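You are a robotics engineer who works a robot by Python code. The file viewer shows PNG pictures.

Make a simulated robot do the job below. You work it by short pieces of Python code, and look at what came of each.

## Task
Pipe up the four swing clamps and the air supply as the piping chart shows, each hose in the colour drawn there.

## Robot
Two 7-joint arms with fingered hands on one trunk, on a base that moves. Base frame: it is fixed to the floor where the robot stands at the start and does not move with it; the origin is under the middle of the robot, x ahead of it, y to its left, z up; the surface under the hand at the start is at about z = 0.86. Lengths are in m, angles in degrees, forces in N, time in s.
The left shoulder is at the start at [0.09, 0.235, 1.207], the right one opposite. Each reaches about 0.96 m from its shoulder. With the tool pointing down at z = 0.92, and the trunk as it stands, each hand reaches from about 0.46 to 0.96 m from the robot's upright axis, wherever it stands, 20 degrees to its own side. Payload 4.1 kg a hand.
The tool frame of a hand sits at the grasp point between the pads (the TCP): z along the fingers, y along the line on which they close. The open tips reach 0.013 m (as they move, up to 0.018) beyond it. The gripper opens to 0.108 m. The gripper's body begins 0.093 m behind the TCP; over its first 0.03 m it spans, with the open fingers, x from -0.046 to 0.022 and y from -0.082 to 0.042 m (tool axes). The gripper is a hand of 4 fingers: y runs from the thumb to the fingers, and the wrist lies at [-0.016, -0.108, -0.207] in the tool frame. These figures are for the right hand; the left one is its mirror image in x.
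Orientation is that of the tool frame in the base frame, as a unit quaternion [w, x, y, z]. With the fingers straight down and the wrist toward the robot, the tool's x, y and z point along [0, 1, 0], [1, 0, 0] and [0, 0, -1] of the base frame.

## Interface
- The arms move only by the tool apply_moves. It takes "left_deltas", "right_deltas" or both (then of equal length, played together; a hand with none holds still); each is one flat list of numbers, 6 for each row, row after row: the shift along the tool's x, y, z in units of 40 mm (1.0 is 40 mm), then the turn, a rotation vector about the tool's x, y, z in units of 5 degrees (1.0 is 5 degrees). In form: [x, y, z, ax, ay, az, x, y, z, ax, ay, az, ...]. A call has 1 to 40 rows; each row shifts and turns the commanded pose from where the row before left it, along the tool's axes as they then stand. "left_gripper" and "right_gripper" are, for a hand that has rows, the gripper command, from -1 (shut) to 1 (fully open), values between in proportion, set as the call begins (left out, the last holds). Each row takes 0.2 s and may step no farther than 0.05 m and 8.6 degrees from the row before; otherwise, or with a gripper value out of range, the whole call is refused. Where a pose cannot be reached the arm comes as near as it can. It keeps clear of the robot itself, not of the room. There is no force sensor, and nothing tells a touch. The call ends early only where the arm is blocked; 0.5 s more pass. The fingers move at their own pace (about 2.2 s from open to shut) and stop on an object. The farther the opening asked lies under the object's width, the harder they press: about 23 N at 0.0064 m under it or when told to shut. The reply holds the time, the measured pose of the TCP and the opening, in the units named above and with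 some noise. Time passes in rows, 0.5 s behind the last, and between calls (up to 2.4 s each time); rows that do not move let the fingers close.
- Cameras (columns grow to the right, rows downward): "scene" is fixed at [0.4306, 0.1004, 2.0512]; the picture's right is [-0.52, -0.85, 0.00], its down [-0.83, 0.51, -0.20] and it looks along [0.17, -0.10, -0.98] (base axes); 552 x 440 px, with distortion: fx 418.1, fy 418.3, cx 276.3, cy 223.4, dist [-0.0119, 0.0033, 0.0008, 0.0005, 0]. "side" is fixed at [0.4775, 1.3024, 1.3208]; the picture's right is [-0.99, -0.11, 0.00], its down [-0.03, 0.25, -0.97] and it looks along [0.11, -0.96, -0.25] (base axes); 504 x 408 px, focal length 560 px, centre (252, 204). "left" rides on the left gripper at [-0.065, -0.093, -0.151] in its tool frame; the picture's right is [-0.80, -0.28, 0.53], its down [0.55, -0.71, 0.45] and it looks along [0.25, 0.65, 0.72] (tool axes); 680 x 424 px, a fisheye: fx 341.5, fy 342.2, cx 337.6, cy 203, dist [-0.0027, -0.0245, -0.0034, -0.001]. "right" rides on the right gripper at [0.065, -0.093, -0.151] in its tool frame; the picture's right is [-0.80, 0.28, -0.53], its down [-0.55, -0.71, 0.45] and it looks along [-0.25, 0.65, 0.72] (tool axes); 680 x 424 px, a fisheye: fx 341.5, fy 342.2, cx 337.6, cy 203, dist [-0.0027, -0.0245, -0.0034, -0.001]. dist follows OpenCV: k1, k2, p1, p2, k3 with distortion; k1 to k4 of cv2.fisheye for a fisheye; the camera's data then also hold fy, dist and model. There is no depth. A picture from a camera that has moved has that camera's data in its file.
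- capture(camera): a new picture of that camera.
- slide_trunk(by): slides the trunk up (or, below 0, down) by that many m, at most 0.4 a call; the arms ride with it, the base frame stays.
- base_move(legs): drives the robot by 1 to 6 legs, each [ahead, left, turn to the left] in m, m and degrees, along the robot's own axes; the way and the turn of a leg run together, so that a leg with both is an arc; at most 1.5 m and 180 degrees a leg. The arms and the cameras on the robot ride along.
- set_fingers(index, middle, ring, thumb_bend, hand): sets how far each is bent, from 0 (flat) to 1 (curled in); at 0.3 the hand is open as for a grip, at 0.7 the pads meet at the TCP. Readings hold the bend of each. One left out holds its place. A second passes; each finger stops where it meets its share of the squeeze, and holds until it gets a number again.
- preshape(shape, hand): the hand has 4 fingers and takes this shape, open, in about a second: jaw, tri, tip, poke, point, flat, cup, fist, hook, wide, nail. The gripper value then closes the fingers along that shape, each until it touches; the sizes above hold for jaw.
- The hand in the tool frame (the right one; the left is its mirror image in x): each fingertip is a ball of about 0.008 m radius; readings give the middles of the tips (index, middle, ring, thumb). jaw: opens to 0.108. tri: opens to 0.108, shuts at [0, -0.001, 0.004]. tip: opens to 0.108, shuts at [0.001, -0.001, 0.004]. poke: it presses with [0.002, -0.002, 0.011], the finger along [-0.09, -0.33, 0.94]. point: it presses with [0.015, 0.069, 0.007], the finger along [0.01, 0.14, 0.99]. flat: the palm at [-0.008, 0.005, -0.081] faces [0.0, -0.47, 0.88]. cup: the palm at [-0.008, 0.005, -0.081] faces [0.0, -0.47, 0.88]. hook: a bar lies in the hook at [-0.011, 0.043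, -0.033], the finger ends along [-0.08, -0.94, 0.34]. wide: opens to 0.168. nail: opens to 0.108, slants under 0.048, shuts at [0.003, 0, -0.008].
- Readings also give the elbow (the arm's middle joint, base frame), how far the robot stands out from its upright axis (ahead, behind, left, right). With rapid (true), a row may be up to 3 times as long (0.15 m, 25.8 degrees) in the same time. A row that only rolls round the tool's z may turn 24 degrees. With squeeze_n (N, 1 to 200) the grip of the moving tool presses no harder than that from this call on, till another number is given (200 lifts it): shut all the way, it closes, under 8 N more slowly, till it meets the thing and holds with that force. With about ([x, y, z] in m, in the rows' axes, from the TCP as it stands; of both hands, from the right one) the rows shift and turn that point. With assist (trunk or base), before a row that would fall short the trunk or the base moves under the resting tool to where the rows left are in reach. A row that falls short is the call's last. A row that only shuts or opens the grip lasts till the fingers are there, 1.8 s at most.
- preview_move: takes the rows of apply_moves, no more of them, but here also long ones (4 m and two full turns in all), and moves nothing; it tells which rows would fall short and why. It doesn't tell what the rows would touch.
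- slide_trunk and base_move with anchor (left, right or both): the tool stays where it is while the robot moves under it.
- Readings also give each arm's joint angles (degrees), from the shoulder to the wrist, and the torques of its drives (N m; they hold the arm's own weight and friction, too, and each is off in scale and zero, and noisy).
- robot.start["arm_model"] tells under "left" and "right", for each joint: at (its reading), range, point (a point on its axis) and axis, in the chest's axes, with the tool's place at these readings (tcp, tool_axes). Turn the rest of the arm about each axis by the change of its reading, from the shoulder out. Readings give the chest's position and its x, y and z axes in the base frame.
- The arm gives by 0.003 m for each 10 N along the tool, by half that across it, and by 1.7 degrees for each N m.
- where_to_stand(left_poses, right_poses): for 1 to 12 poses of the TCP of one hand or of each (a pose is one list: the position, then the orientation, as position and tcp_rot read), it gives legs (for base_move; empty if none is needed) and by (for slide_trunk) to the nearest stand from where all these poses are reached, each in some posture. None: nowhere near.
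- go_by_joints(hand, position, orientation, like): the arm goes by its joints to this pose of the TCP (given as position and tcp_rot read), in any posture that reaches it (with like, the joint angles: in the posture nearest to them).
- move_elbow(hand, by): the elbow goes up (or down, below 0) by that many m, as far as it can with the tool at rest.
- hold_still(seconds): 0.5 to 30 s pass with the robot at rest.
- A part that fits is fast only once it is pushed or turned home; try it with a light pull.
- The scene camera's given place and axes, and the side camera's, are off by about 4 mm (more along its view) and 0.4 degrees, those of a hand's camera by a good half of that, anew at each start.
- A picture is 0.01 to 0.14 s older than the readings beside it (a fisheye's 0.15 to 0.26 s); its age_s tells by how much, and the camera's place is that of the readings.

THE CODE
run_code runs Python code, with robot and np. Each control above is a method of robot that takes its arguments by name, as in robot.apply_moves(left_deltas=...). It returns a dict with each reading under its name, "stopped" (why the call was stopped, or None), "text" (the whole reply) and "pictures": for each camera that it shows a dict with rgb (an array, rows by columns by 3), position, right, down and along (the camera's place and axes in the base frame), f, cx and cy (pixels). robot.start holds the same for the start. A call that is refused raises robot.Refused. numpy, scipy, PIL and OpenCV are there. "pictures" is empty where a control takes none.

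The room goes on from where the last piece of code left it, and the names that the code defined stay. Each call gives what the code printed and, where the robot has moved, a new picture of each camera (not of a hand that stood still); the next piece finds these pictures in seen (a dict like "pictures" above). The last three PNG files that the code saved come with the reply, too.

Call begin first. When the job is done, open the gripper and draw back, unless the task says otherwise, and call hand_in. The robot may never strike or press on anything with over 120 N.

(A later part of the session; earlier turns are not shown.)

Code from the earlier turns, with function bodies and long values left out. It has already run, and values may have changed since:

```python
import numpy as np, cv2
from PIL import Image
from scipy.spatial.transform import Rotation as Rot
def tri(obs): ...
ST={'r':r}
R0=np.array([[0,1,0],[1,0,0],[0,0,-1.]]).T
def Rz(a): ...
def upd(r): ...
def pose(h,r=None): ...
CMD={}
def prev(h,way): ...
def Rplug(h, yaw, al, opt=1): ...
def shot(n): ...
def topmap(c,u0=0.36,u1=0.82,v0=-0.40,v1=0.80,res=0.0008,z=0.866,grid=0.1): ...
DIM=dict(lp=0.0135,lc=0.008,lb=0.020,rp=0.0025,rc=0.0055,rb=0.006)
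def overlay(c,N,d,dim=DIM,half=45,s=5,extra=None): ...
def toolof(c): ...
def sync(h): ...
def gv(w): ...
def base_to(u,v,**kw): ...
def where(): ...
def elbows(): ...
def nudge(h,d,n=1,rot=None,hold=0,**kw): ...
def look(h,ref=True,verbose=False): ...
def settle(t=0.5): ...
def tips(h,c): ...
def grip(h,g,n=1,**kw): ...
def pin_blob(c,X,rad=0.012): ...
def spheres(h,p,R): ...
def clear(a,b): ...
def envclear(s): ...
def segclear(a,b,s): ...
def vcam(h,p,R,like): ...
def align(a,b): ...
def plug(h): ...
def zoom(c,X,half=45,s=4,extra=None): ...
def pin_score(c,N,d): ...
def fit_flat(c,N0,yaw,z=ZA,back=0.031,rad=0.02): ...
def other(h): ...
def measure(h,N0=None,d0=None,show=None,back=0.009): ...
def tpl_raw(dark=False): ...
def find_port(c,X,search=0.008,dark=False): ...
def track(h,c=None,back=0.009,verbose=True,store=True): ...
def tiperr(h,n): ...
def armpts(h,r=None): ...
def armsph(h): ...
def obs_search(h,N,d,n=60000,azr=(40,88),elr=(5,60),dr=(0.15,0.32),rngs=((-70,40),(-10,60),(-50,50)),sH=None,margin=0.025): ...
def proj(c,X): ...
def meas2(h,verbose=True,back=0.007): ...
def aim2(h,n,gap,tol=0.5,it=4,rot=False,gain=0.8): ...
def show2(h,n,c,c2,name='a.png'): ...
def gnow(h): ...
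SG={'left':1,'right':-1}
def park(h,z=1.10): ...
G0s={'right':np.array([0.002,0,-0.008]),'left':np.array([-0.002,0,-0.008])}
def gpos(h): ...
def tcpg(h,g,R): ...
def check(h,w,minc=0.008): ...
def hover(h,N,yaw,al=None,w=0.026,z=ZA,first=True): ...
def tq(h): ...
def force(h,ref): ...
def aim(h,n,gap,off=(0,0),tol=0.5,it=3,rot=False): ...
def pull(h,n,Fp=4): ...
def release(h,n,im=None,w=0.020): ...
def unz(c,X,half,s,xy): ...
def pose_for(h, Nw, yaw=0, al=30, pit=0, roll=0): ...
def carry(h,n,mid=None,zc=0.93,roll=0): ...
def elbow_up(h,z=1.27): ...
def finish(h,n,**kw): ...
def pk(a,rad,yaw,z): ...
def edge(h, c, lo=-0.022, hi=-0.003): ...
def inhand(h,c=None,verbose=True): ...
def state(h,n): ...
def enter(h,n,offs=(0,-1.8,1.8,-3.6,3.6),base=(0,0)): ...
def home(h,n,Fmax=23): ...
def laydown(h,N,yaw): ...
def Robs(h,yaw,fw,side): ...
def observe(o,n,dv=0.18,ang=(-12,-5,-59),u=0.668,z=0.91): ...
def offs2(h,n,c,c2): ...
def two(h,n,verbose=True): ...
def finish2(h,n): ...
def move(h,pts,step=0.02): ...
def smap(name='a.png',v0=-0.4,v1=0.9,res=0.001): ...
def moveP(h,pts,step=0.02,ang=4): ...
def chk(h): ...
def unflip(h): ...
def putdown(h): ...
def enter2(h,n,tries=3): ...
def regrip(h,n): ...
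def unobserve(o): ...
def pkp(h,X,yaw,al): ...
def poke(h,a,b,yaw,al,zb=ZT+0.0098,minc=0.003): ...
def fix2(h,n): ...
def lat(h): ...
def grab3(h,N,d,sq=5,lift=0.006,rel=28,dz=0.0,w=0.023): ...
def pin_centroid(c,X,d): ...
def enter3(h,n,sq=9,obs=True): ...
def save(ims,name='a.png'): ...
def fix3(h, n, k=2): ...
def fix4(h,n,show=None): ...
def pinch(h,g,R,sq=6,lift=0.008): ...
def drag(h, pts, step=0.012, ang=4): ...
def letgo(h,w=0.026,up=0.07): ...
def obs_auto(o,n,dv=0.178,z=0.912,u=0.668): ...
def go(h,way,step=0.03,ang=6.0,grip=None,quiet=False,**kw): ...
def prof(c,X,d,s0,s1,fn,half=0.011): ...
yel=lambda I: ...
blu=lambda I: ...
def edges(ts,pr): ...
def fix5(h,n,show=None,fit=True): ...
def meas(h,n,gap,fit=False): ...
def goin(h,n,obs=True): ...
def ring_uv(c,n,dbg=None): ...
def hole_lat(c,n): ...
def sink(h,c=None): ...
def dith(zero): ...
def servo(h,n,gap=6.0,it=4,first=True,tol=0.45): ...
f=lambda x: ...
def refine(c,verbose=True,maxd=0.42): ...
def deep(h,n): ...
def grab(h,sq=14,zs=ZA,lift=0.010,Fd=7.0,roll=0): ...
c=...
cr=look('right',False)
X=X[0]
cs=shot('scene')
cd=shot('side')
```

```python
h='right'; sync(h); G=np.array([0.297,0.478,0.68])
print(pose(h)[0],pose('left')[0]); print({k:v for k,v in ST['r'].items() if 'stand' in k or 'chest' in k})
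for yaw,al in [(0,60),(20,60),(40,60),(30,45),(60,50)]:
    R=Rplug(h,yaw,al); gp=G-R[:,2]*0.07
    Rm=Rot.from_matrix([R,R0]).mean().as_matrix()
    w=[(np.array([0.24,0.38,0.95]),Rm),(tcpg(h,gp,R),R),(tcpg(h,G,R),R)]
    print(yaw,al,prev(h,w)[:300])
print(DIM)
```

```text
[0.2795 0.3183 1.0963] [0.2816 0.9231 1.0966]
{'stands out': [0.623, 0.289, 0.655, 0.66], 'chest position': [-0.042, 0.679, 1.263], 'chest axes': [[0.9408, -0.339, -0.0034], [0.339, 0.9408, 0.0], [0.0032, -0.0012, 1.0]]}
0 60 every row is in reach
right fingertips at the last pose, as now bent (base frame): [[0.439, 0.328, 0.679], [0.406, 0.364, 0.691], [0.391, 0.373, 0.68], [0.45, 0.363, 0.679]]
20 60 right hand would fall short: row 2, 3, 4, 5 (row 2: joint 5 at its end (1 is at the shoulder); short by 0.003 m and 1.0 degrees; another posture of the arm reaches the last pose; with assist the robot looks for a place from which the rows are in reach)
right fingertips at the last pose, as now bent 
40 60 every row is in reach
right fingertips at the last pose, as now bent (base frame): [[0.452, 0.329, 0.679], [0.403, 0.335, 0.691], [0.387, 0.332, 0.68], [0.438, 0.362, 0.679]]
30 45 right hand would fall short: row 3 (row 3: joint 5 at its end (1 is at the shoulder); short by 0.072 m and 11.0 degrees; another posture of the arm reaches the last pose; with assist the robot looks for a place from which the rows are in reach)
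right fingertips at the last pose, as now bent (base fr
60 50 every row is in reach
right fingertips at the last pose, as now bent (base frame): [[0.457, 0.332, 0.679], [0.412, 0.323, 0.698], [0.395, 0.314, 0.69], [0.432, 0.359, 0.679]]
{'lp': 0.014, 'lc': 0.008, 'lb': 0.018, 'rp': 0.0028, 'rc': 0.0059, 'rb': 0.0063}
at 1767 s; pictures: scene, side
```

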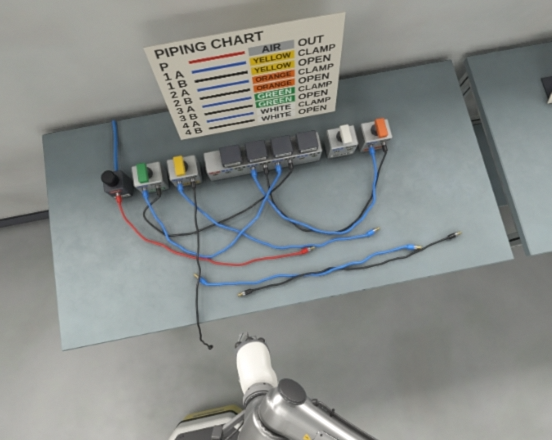

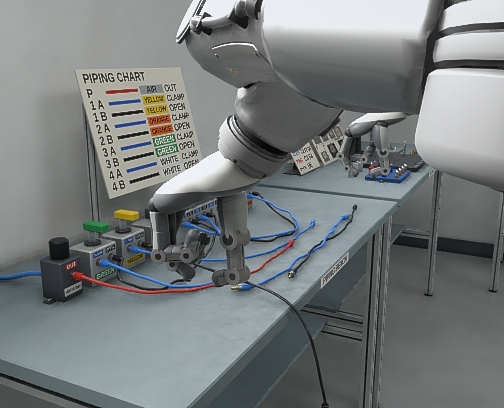

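```python
R=Rplug(h,40,60); gp=G-R[:,2]*0.07; Rm=Rot.from_matrix([R,R0]).mean().as_matrix()
w=[(np.array([0.23,0.38,0.95]),Rm),(tcpg(h,gp+[0,0,0.06],R),R),(tcpg(h,gp,R),R)]
print(check(h,w))
r=go(h,w,step=0.035,ang=6,grip=gv(0.034),quiet=True); settle(); print(r['stopped'],pose(h)[0],elbows(),ST['r'][h+'_joint angles'])
c1=look(h,False); save([zoom(c1,G,half=100,s=4,extra=np.vstack([tips(h,c1),G]))])
```

```text
True
None [0.2543 0.4432 0.7098] {'left': array([-0.03 ,  1.202,  1.333]), 'right': array([-0.284,  0.378,  0.887])} [-15.8, 1.0, 1.0, 90.8, -154.6, 9.9, -134.2]
at 1772 s; pictures: scene, right, side, a.png
```

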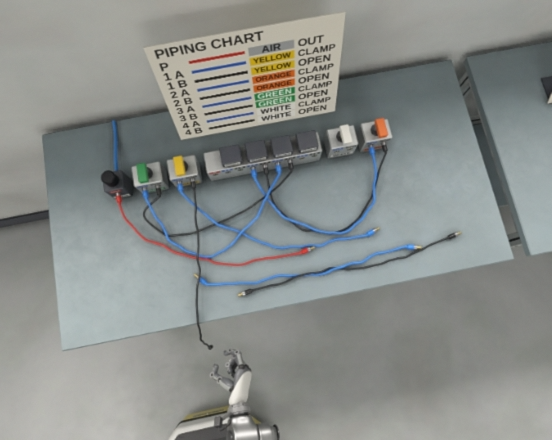

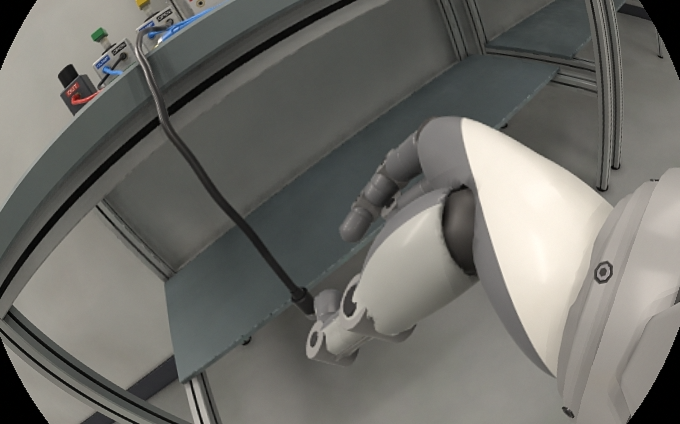

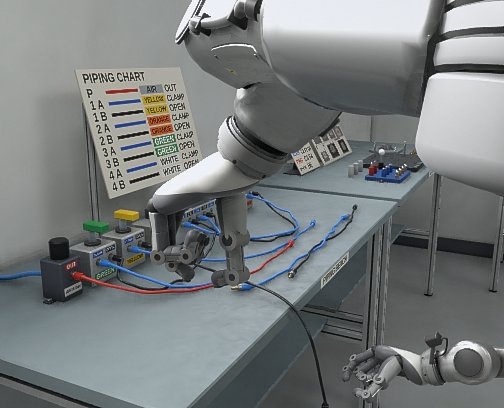

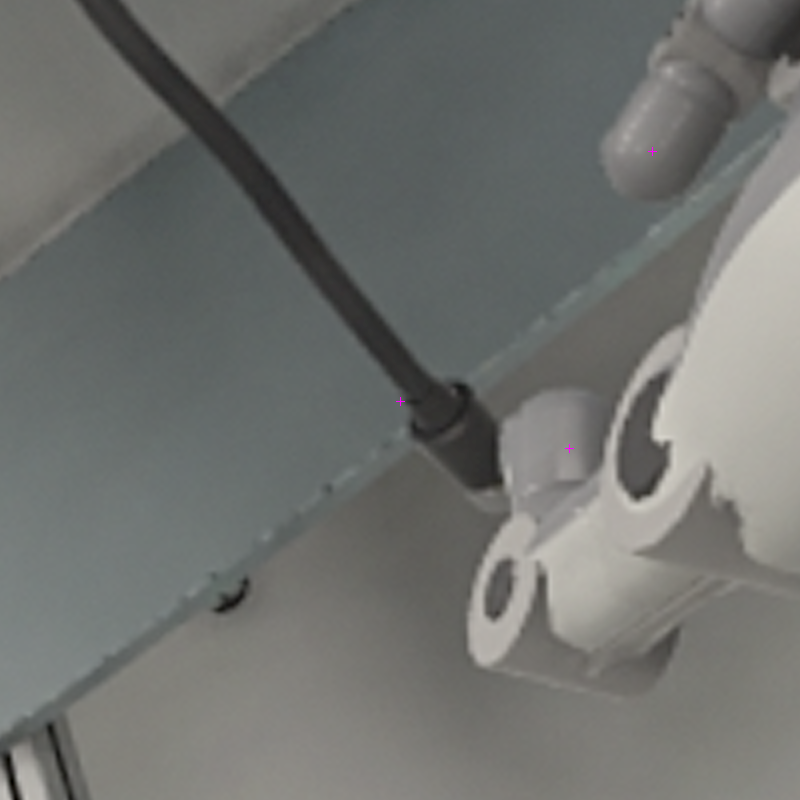

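```python
p,R=CMD[h]
go(h,[(p+[-0.02,0.05,-0.06],R)],step=0.02,quiet=True); settle(); c2=look(h,False)
go(h,[(p+[0.0,-0.04,-0.05],R)],step=0.02,quiet=True); settle(); c3=look(h,False)
Gx=G+[0,0,-0.015]; cd=shot('side')
save([zoom(c,Gx,half=50,s=4) for c in (c1,c2,c3)]+[zoom(cd,G,half=25,s=8)]); print(ST['r'][h+'_joint angles'])
```

```text
[-12.0, 10.8, -4.9, 77.7, -145.4, -1.2, -132.8]
at 1776 s; pictures: scene, right, side, a.png
```

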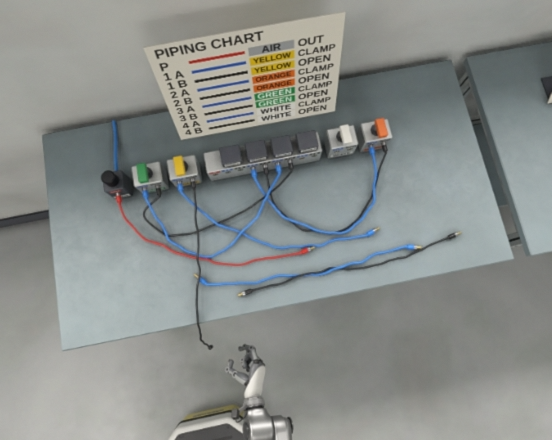

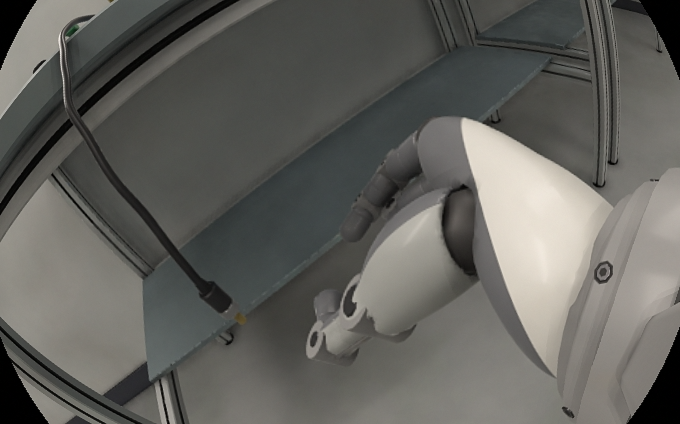

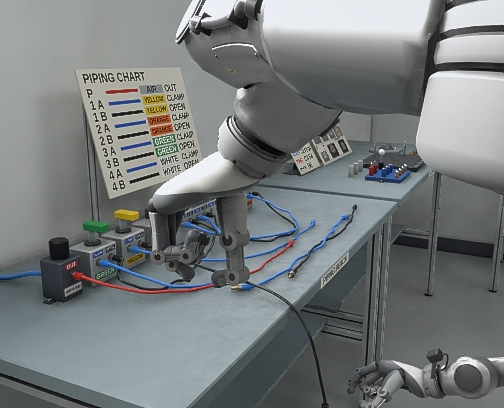

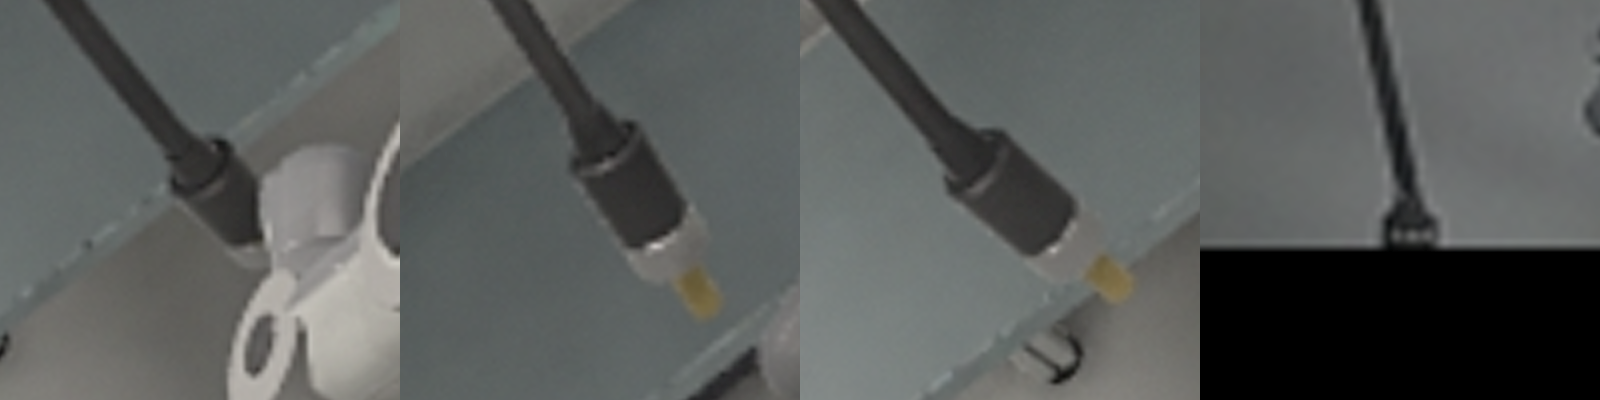

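```python
rear,e=tri([(c1,unz(c1,Gx,50,4,(201,168))),(c2,unz(c2,Gx,50,4,(205,147))),(c3,unz(c3,Gx,50,4,(177,160)))]); print(rear,e)
rear2,e=tri([(c1,unz(c1,Gx,50,4,(201,168))),(c2,unz(c2,Gx,50,4,(205,147))),(c3,unz(c3,Gx,50,4,(177,160))),(cd,unz(cd,G,25,8,(211,222)))]); print(rear2,e)
tp,e=tri([(c2,unz(c2,Gx,50,4,(307,308))),(c3,unz(c3,Gx,50,4,(322,292)))]); print(tp,e,np.linalg.norm(tp-rear))
d=(tp-rear)/np.linalg.norm(tp-rear); print(d)
N=tp-d*0.014
save([overlay(c,N,d,half=50,s=4) for c in (c1,c2,c3)])
```

```text
[0.2919 0.4735 0.6766] [array([-0. ,  0.1]), array([-1.2, -1.1]), array([1.3, 1. ])]
[0.2964 0.4742 0.6732] [array([-0.8, -0.4]), array([-2. ,  1.3]), array([2.7, 0.6]), array([ 0.2, -0.5])]
[0.2905 0.474  0.639 ] [array([-0.7, -0.6]), array([0.7, 0.6])] 0.037646579471048
[-0.0372  0.0121 -0.9992]
at 1776 s; pictures: a.png
```

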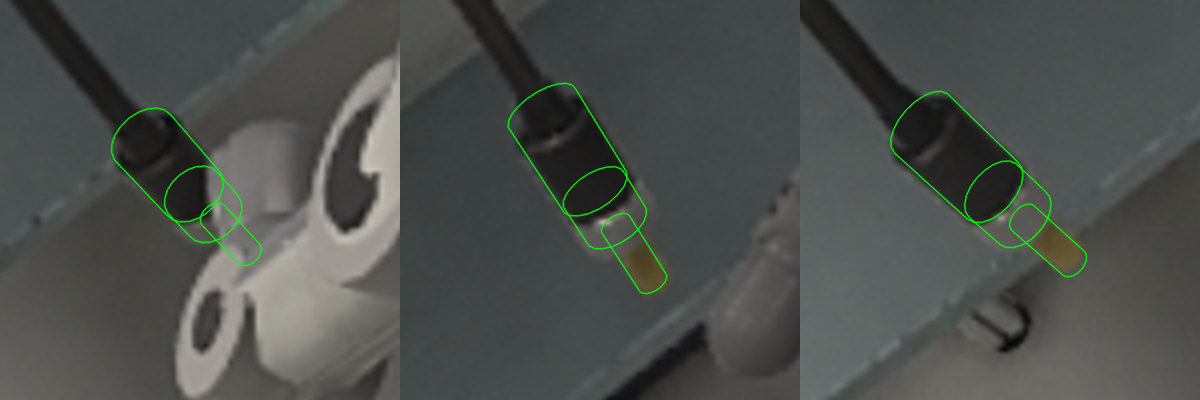

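```python
G=np.array([0.294,0.474,0.667]); R=Rplug(h,40,65)
go(h,[(tcpg(h,G-R[:,2]*0.04,R),R),(tcpg(h,G-R[:,2]*0.018,R),R)],step=0.015,quiet=True); settle(); c4=look(h,False)
go(h,[(tcpg(h,G+R[:,2]*0.002,R),R)],step=0.008,quiet=True); settle(); c5=look(h,False)
save([overlay(c,N,d,half=60,s=4,extra=tips(h,c)) for c in (c4,c5)]); print(gpos(h),ST['r'][h+'_joint angles'],ST['r'][h+'_fingertips'])
```

```text
[0.296  0.4773 0.6685] [-4.7, 5.5, -10.1, 67.5, -136.0, -10.1, -141.4] [[0.0012, 0.024, -0.0071], [-0.0089, -0.004, -0.0513], [-0.0276, -0.0077, -0.0607], [-0.0009, -0.0246, -0.0086]]
at 1779 s; pictures: scene, right, side, a.png
```

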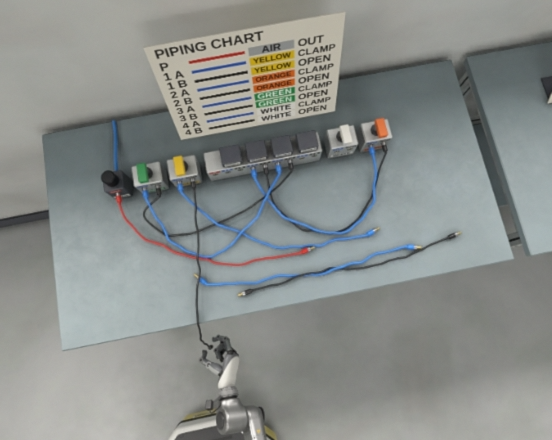

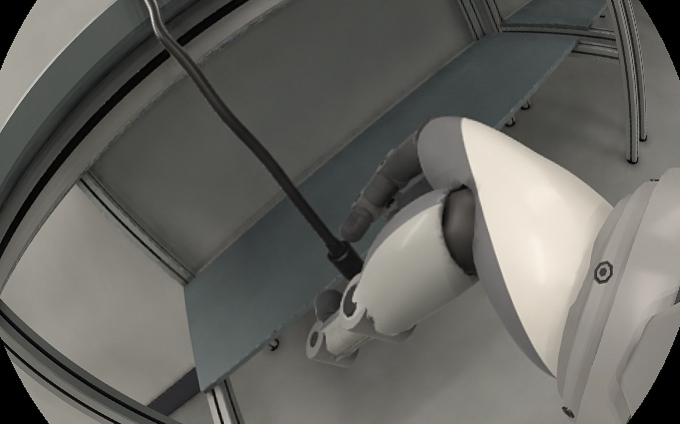

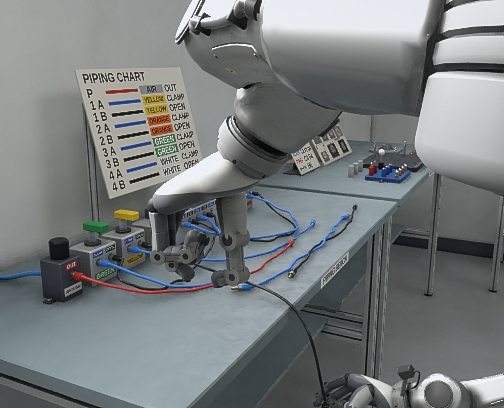

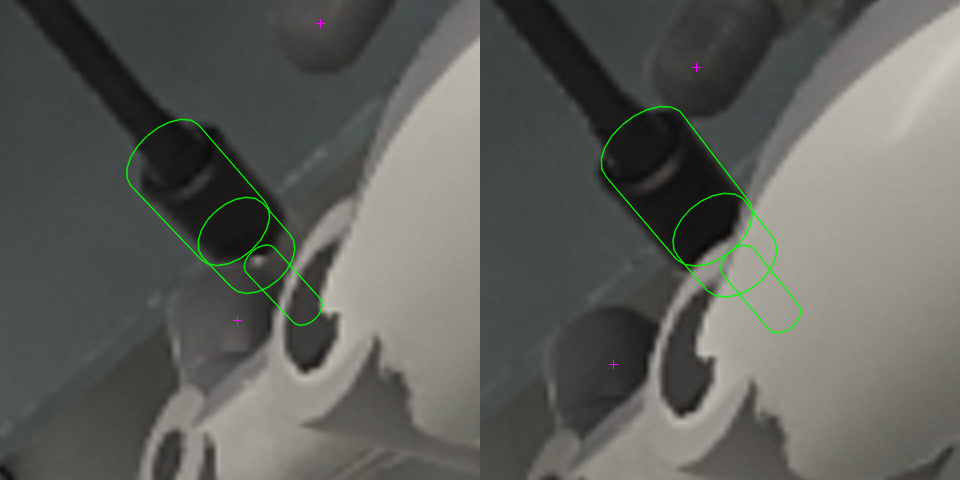

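```python
r=grip(h,-1,3,squeeze_n=8); settle(); c6=look(h,False); print(ST['r'][h+'_grip_width'],ST['r'][h+'_fingertips'])
p,R=CMD[h]; go(h,[(p+[-0.02,0,0.03],R)],step=0.01,quiet=True); settle(); c7=look(h,False); print(ST['r'][h+'_grip_width'])
save([zoom(c,toolof(c)[0],half=60,s=4,extra=tips(h,c)) for c in (c6,c7)])
```

```text
0.0 [[0.0042, 0.0052, -0.0081], [-0.0103, -0.0041, -0.0577], [-0.0269, -0.0073, -0.0653], [0.0035, -0.0065, -0.0093]]
0.0
at 1784 s; pictures: scene, right, side, a.png
```

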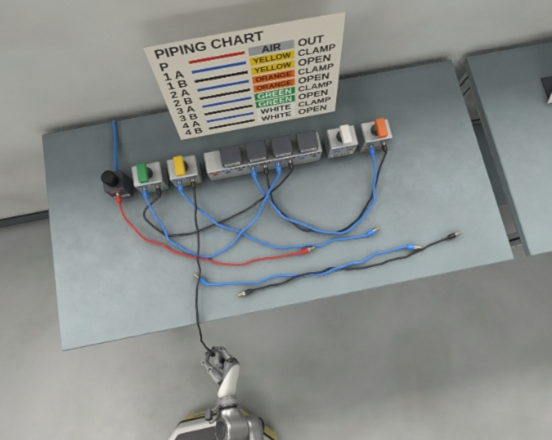

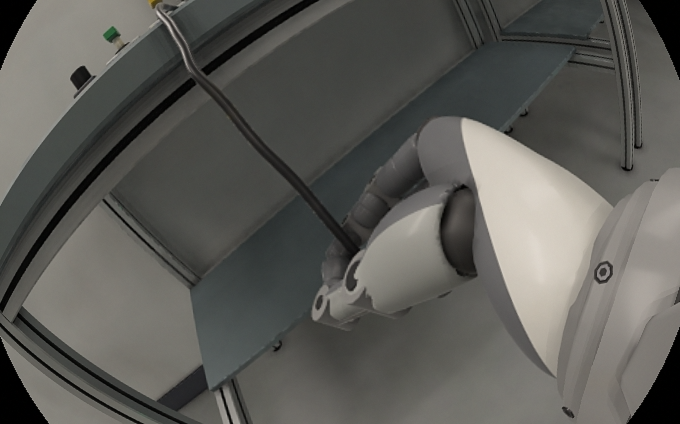

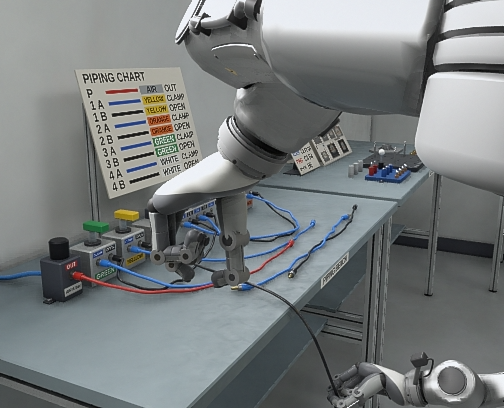

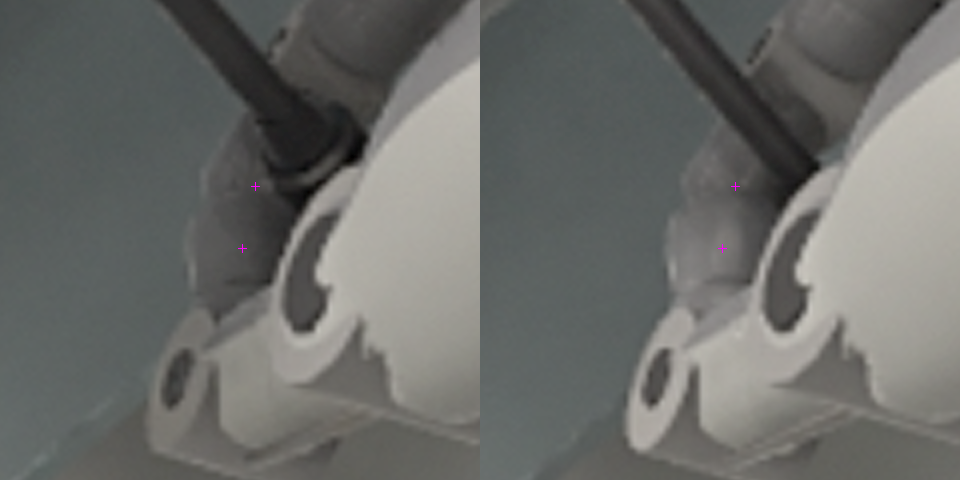

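```python
p,R=CMD[h]; go(h,[(tcpg(h,G+[0,0,0.02],R),R)],step=0.008,quiet=True); grip(h,gv(0.034),3); settle()
go(h,[(tcpg(h,G-R[:,2]*0.05,R),R)],step=0.01,quiet=True); settle()
p,R=CMD[h]
go(h,[(p+[-0.03,0.08,-0.05],Rz(-20)@R)],step=0.02,quiet=True); upd(robot.hold_still(seconds=2)); c2=look(h,False)
go(h,[(p+[-0.02,0.0,-0.05],R),(p+[0.02,-0.05,-0.05],Rz(25)@R)],step=0.02,quiet=True); settle(); c3=look(h,False)
save([overlay(c,N,d,half=50,s=5) for c in (c2,c3)]); print(ST['r'][h+'_joint angles'])
```

```text
[41.5, 36.7, -124.8, 49.7, -75.1, -56.7, -105.0]
at 1805 s; pictures: scene, right, side, a.png
```

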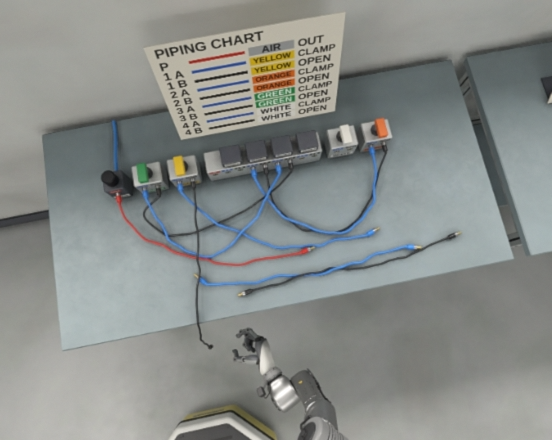

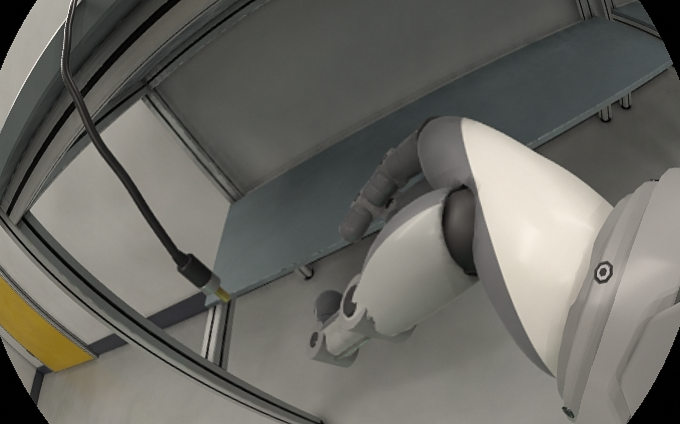

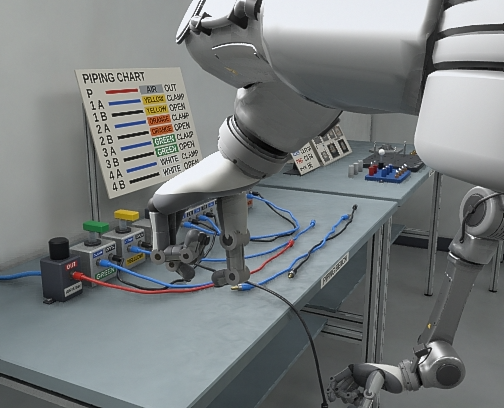

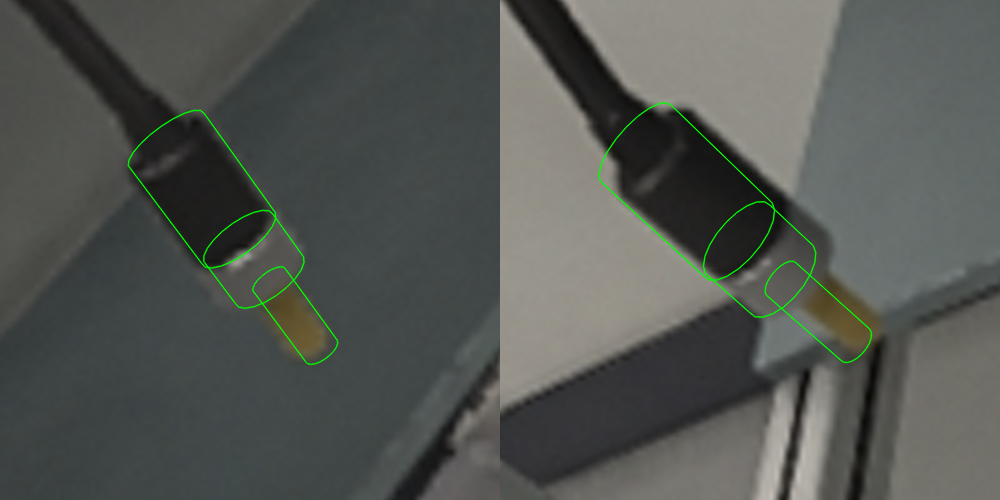

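```python
X0=N-d*0.005
rear,e=tri([(c2,unz(c2,X0,50,5,(163,147))),(c3,unz(c3,X0,50,5,(152,150)))]); print(rear,e)
tp,e=tri([(c2,unz(c2,X0,50,5,(310,350))),(c3,unz(c3,X0,50,5,(368,332)))]); print(tp,e,np.linalg.norm(tp-rear))
d=(tp-rear)/np.linalg.norm(tp-rear); N=rear+d*0.0255; G=rear+d*0.008; print(G,d)
R=Rplug(h,55,60)
go(h,[(tcpg(h,G-R[:,2]*0.04,R),R),(tcpg(h,G-R[:,2]*0.018,R),R)],step=0.015,quiet=True,grip=gv(0.026)); settle(); c4=look(h,False)
g=G-R[:,2]*0.002
go(h,[(tcpg(h,g,R),R)],step=0.008,quiet=True); settle(); c5=look(h,False); e=gpos(h)-g; print(e)
if np.abs(e).max()>0.0007: nudge(h,-e*0.9); settle(); c5=look(h,False); print(gpos(h)-g)
save([overlay(c,N,d,half=60,s=4,extra=tips(h,c)) for c in (c4,c5)]); print(gpos(h),ST['r'][h+'_joint angles'],ST['r'][h+'_fingertips'])
```

```text
[0.2934 0.4736 0.6771] [array([0.8, 0.6]), array([-0.7, -1. ])]
[0.2936 0.4735 0.638 ] [array([0.6, 0.4]), array([-0.4, -0.6])] 0.039046576714390636
[0.2934 0.4736 0.6691] [ 0.0058 -0.002  -1.    ]
[0.0018 0.0001 0.0016]
[-0.0015 -0.0004 -0.0004]
[0.291  0.4717 0.6697] [42.0, 37.5, -115.5, 70.6, -52.4, -57.2, -137.7] [[0.0013, 0.0215, -0.0082], [-0.0083, -0.0038, -0.0514], [-0.0272, -0.0072, -0.0604], [-0.0003, -0.0212, -0.0089]]
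at 1816 s; pictures: scene, right, side, a.png
```

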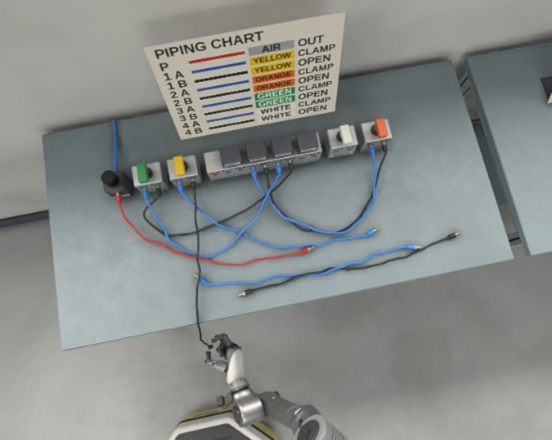

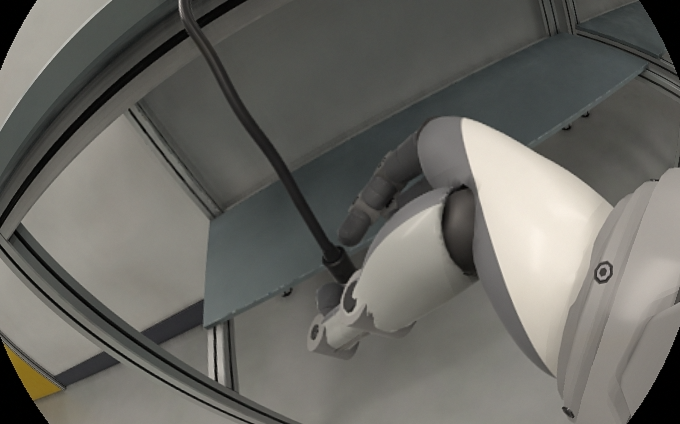

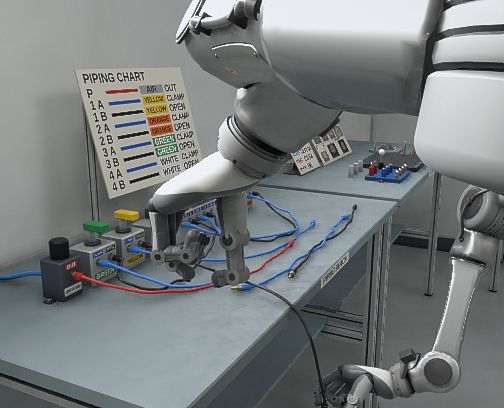

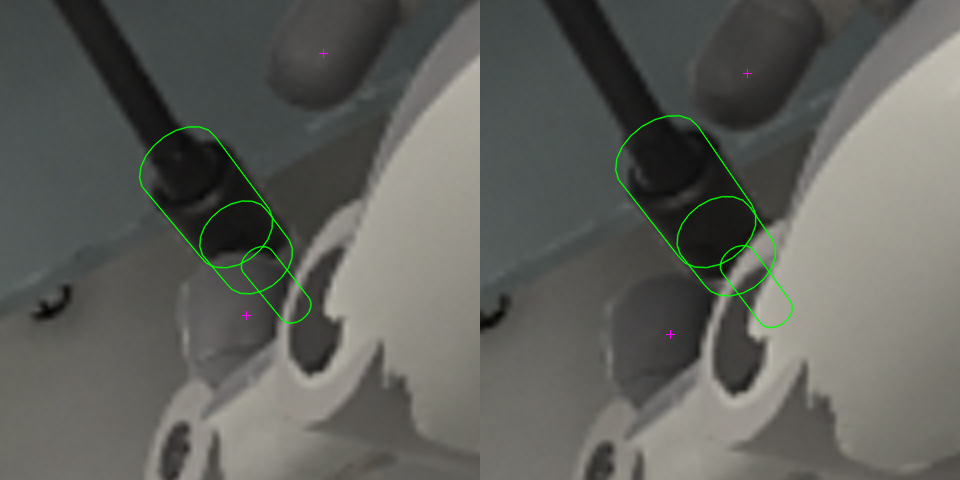

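```python
r=grip(h,-1,3,squeeze_n=7); settle(); c6=look(h,False); print(ST['r'][h+'_grip_width'],ST['r'][h+'_fingertips'])
p,R=CMD[h]; go(h,[(p+[-0.02,0,0.03],R)],step=0.01,quiet=True); settle(); c7=look(h,False); print(ST['r'][h+'_grip_width'])
save([zoom(c,toolof(c)[0],half=60,s=4,extra=tips(h,c)) for c in (c6,c7)])
```

```text
0.0097 [[0.0024, 0.0138, -0.0083], [-0.009, -0.002, -0.0636], [-0.0261, -0.0053, -0.0714], [0.0014, -0.0113, -0.0092]]
0.0088
at 1823 s; pictures: scene, right, side, a.png
```

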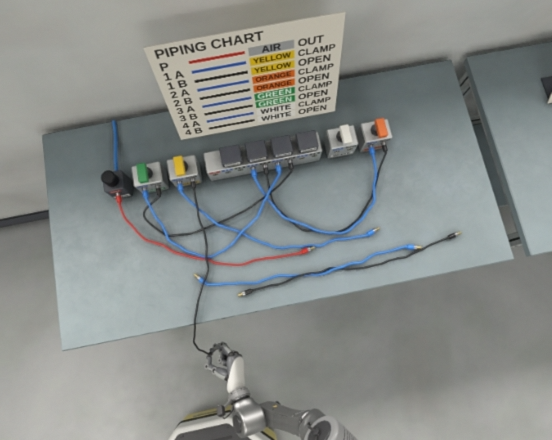

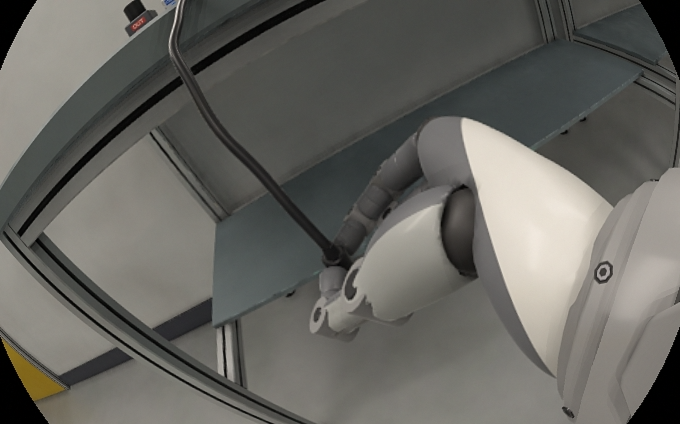

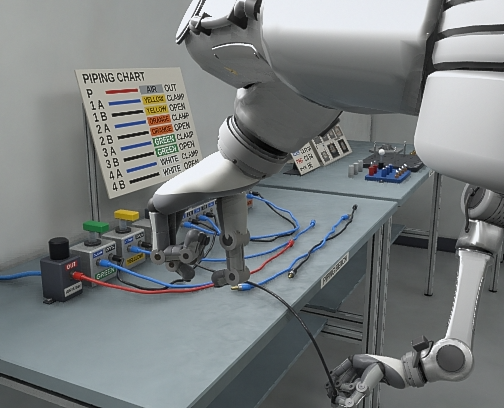

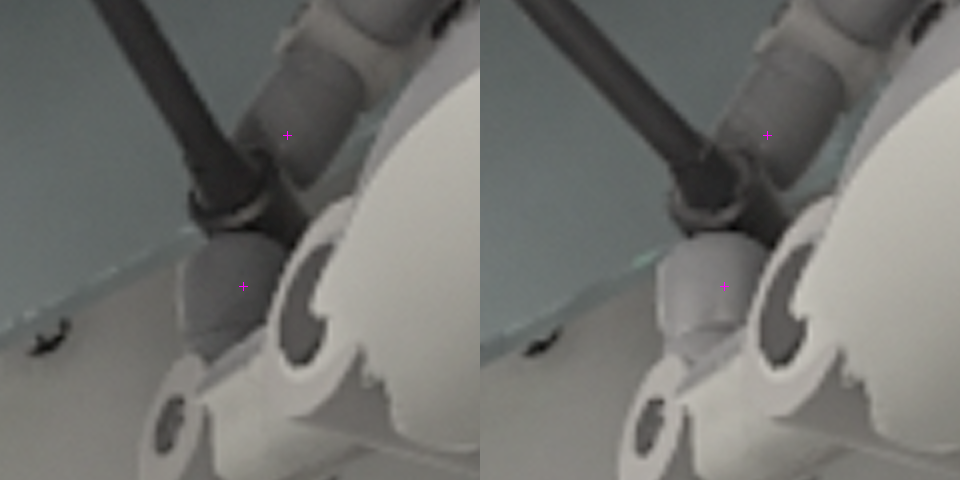

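```python
def dragn(h,pts,step=0.012,ang=4):
    w=[(tcpg(h,m[:3],Rplug(h,m[3],m[4])),Rplug(h,m[3],m[4])) for m in pts]
    r=go(h,w,step=step,ang=ang,quiet=True); settle(); c=look(h,False); print('at',gpos(h).round(3),'w',ST['r'][h+'_grip_width'],r['stopped'],elbows()[h],ST['r'][h+'_joint angles']); return c
pts=[[0.24,0.46,0.78,50,45],[0.21,0.43,0.88,45,30],[0.22,0.36,0.94,45,15]]
c=dragn(h,pts); save([zoom(c,toolof(c)[0],half=60,s=4,extra=tips(h,c))])
```

```text
right hand would fall short: row 3 (row 3: joint 3, 7 at its end (1 is at the shoulder); short by 0.034 m and 6.0 degrees; another posture of the arm reaches the last pose; with assist the robot looks for a place from which the rows are in reach)
right fingertips at the last pose, as now bent (base frame): [[0.336, 0.248, 0.941], [0.307, 0.252, 0.991], [0.288, 0.246, 0.994], [0.325, 0.27, 0.942]]
Traceback (most recent call last):
  File "code206", line 5, in <module>
    c=dragn(h,pts); save([zoom(c,toolof(c)[0],half=60,s=4,extra=tips(h,c))])
  File "code206", line 3, in dragn
    r=go(h,w,step=step,ang=ang,quiet=True); settle(); c=look(h,False); print('at',gpos(h).round(3),'w',ST['r'][h+'_grip_width'],r['stopped'],elbows()[h],ST['r'][h+'_joint angles']); return c
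  File "code154", line 7, in go
    if not t.startswith('every'): print(t[:500]); raise Exception('out of reach')
                                                  ^^^^^^^^^^^^^^^^^^^^^^^^^^^^^^^
Exception: out of reach
at 1823 s; pictures: scene, side
```

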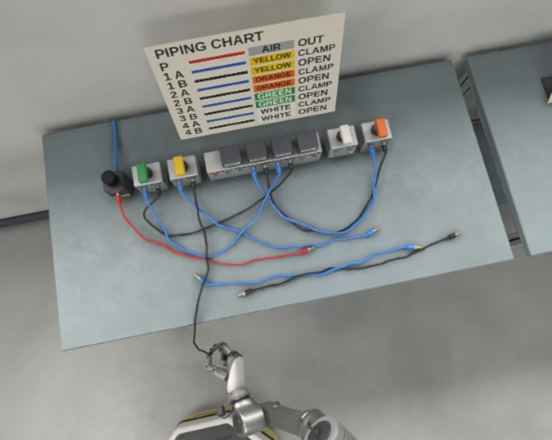

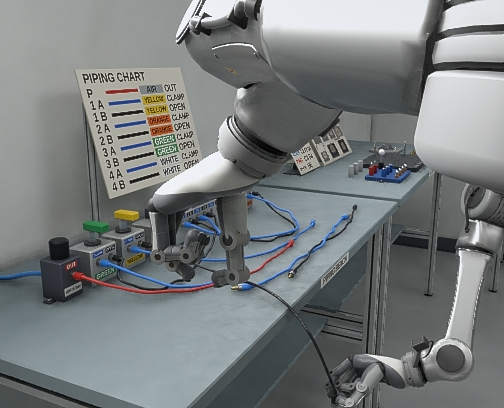

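```python
def pv(h,pts):
    w=[(tcpg(h,m[:3],Rplug(h,m[3],m[4])),Rplug(h,m[3],m[4])) for m in pts]; return prev(h,w).split('\n')[0][:200]
for pts in [[[0.24,0.46,0.78,60,50],[0.23,0.43,0.88,70,40],[0.24,0.36,0.94,75,30]],
            [[0.24,0.46,0.78,70,50],[0.23,0.43,0.88,85,35],[0.24,0.36,0.94,90,15]],
            [[0.24,0.46,0.78,50,50],[0.25,0.43,0.88,50,45],[0.27,0.30,0.94,60,35]],
            [[0.24,0.46,0.78,70,50],[0.23,0.43,0.88,85,35],[0.24,0.36,0.94,90,15],[0.32,0.15,0.95,90,10],[0.42,0.0,0.95,90,10]],
            [[0.24,0.46,0.78,60,50],[0.23,0.43,0.88,70,40],[0.24,0.36,0.94,75,30],[0.32,0.15,0.95,75,15],[0.42,0.0,0.95,75,10]]]:
    print(pv(h,pts))
for j in robot.start['arm_model']['right']['joints'] if 'joints' in robot.start['arm_model']['right'] else []: print(j['range'])
```

```text
right hand would fall short: row 3 (row 3: joint 3, 7 at its end (1 is at the shoulder); short by 0.023 m and 3.0 degrees; another posture of the arm reaches the last pose; with assist the robot looks
right hand would fall short: row 3 (row 3: joint 3, 7 at its end (1 is at the shoulder); short by 0.067 m and 15.0 degrees; another posture of the arm reaches the last pose; with assist the robot look
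every row is in reach
right hand would fall short: row 3, 4, 5, 6, 7 (row 3: joint 3, 7 at its end (1 is at the shoulder); short by 0.067 m and 15.0 degrees; another posture of the arm reaches the last pose; with assist th
right hand would fall short: row 3, 4, 5, 7 (row 3: joint 3, 7 at its end (1 is at the shoulder); short by 0.023 m and 3.0 degrees; another posture of the arm reaches the last pose; with assist the ro
at 1823 s; pictures: scene, side
```

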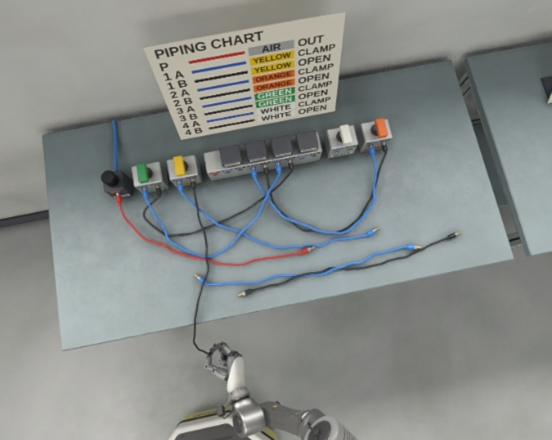

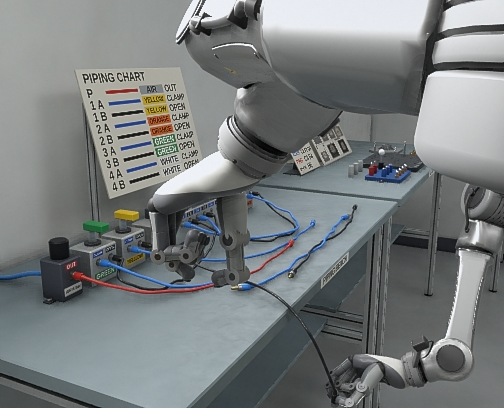

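```python
c=dragn(h,[[0.24,0.46,0.78,50,50],[0.235,0.43,0.88,50,45],[0.26,0.30,0.94,55,38]]); save([zoom(c,toolof(c)[0],half=60,s=4,extra=tips(h,c))])
off=np.array([0.16,-0.26,0,0,0])
for fin in [(90,10),(90,25),(105,25),(75,25),(105,35)]:
    pts=[np.array([0.52,-0.02,0.94,(55+fin[0])/2,30])-off,np.array([0.62,0.0,0.92,*fin])-off,np.array([0.655,0.03,0.875,*fin])-off]
    print(fin,pv(h,pts))
```

```text
at [0.259 0.297 0.942] w 0.0087 None [-0.017  0.048  1.342] [81.4, 83.9, -137.3, 124.9, -27.7, -45.7, -172.7]
(90, 10) every row is in reach
(90, 25) right hand would fall short: row 2, 3 (row 2: joint 7 at its end (1 is at the shoulder); short by 0.019 m and 3.0 degrees; another posture of the arm reaches the last pose; with assist the robot looks
(105, 25) right hand would fall short: row 3, 4, 5 (row 3: joint 7 at its end (1 is at the shoulder); short by 0.018 m and 4.0 degrees; another posture of the arm reaches the last pose; with assist the robot lo
(75, 25) every row is in reach
(105, 35) right hand would fall short: row 3, 4, 5 (row 3: joint 7 at its end (1 is at the shoulder); short by 0.023 m and 6.0 degrees; another posture of the arm reaches the last pose; with assist the robot lo
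at 1830 s; pictures: scene, right, side, a.png
```

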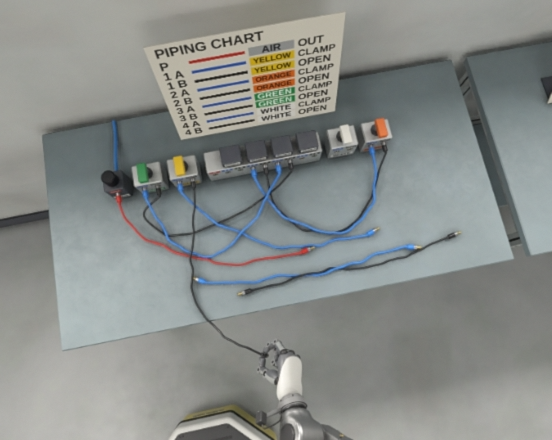

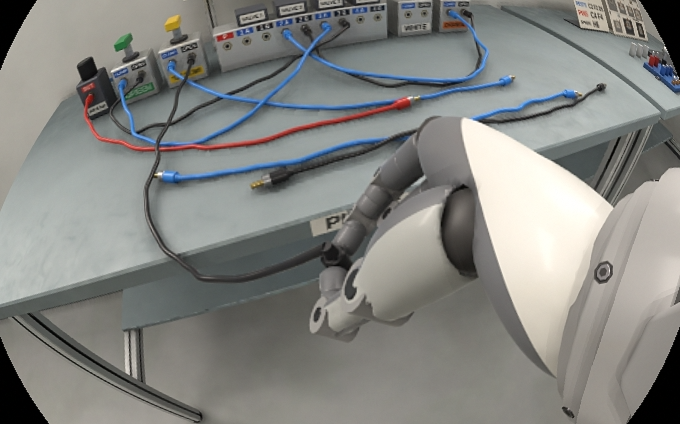

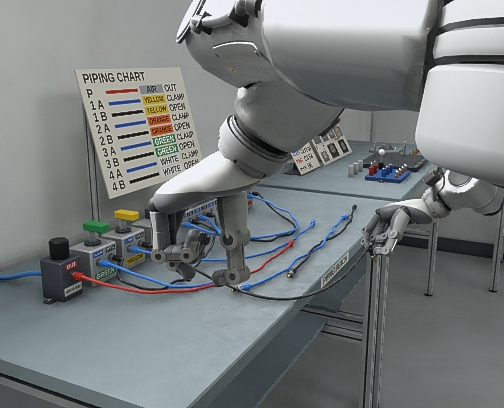

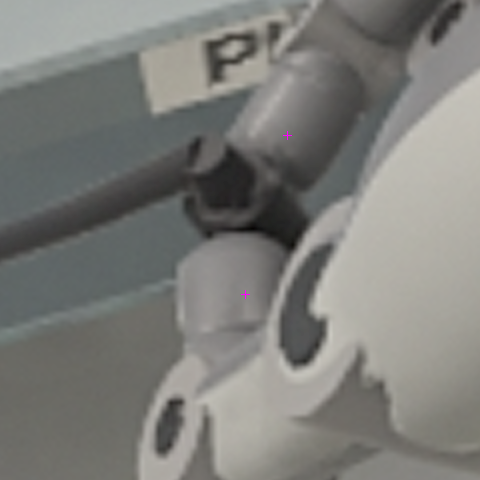

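```python
print(pv(h,[[0.26,0.26,1.09,55,20]]))
c=dragn(h,[[0.26,0.26,1.09,55,20]])
base_to(-0.12,0.365); c=look(h); print(gpos(h),ST['r'][h+'_grip_width'])
save([zoom(c,toolof(c)[0],half=60,s=4,extra=tips(h,c))])
```

```text
right hand would fall short: row 1, 2 (row 1: joint 3, 7 at its end (1 is at the shoulder); short by 0.058 m and 8.0 degrees; another posture of the arm reaches the last pose; with assist the robot lo
right hand would fall short: row 1, 2 (row 1: joint 3, 7 at its end (1 is at the shoulder); short by 0.058 m and 8.0 degrees; another posture of the arm reaches the last pose; with assist the robot looks for a place from which the rows are in reach)
right fingertips at the last pose, as now bent (base frame): [[0.342, 0.145, 1.089], [0.309, 0.141, 1.137], [0.291, 0.132, 1.138], [0.326, 0.164, 1.089]]
Traceback (most recent call last):
  File "code209", line 2, in <module>
    c=dragn(h,[[0.26,0.26,1.09,55,20]])
  File "code206", line 3, in dragn
    r=go(h,w,step=step,ang=ang,quiet=True); settle(); c=look(h,False); print('at',gpos(h).round(3),'w',ST['r'][h+'_grip_width'],r['stopped'],elbows()[h],ST['r'][h+'_joint angles']); return c
  File "code154", line 7, in go
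    if not t.startswith('every'): print(t[:500]); raise Exception('out of reach')
                                                  ^^^^^^^^^^^^^^^^^^^^^^^^^^^^^^^
Exception: out of reach
at 1830 s; pictures: scene, side
```

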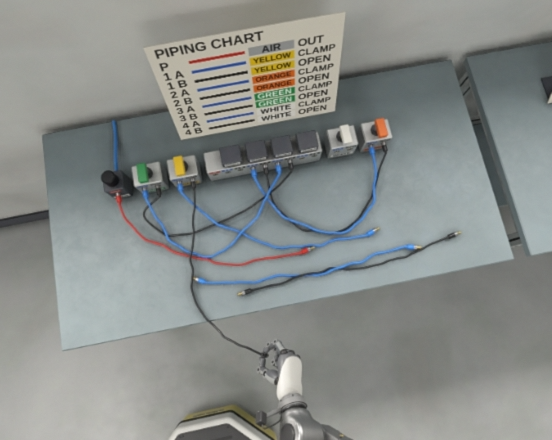

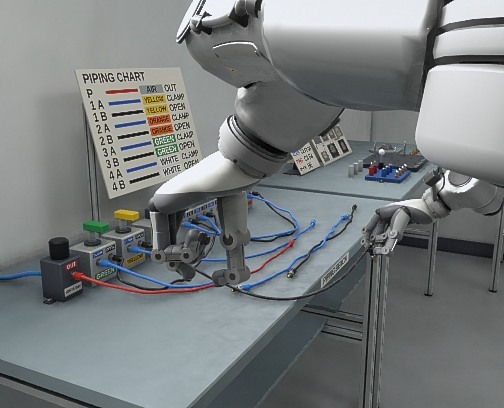

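```python
z0=ST['r']['chest position'][2]; r=upd(robot.slide_trunk(by=0.14)); print(r['stopped'],r['chest position'],z0); settle(); sync('left'); sync('right'); c=look(h); print(gpos(h),ST['r'][h+'_grip_width'])
```

```text
None [-0.0418, 0.6782, 1.4012] 1.2647
[0.2597 0.2964 1.0822] 0.0086
at 1833 s; pictures: scene, right, left, side
```

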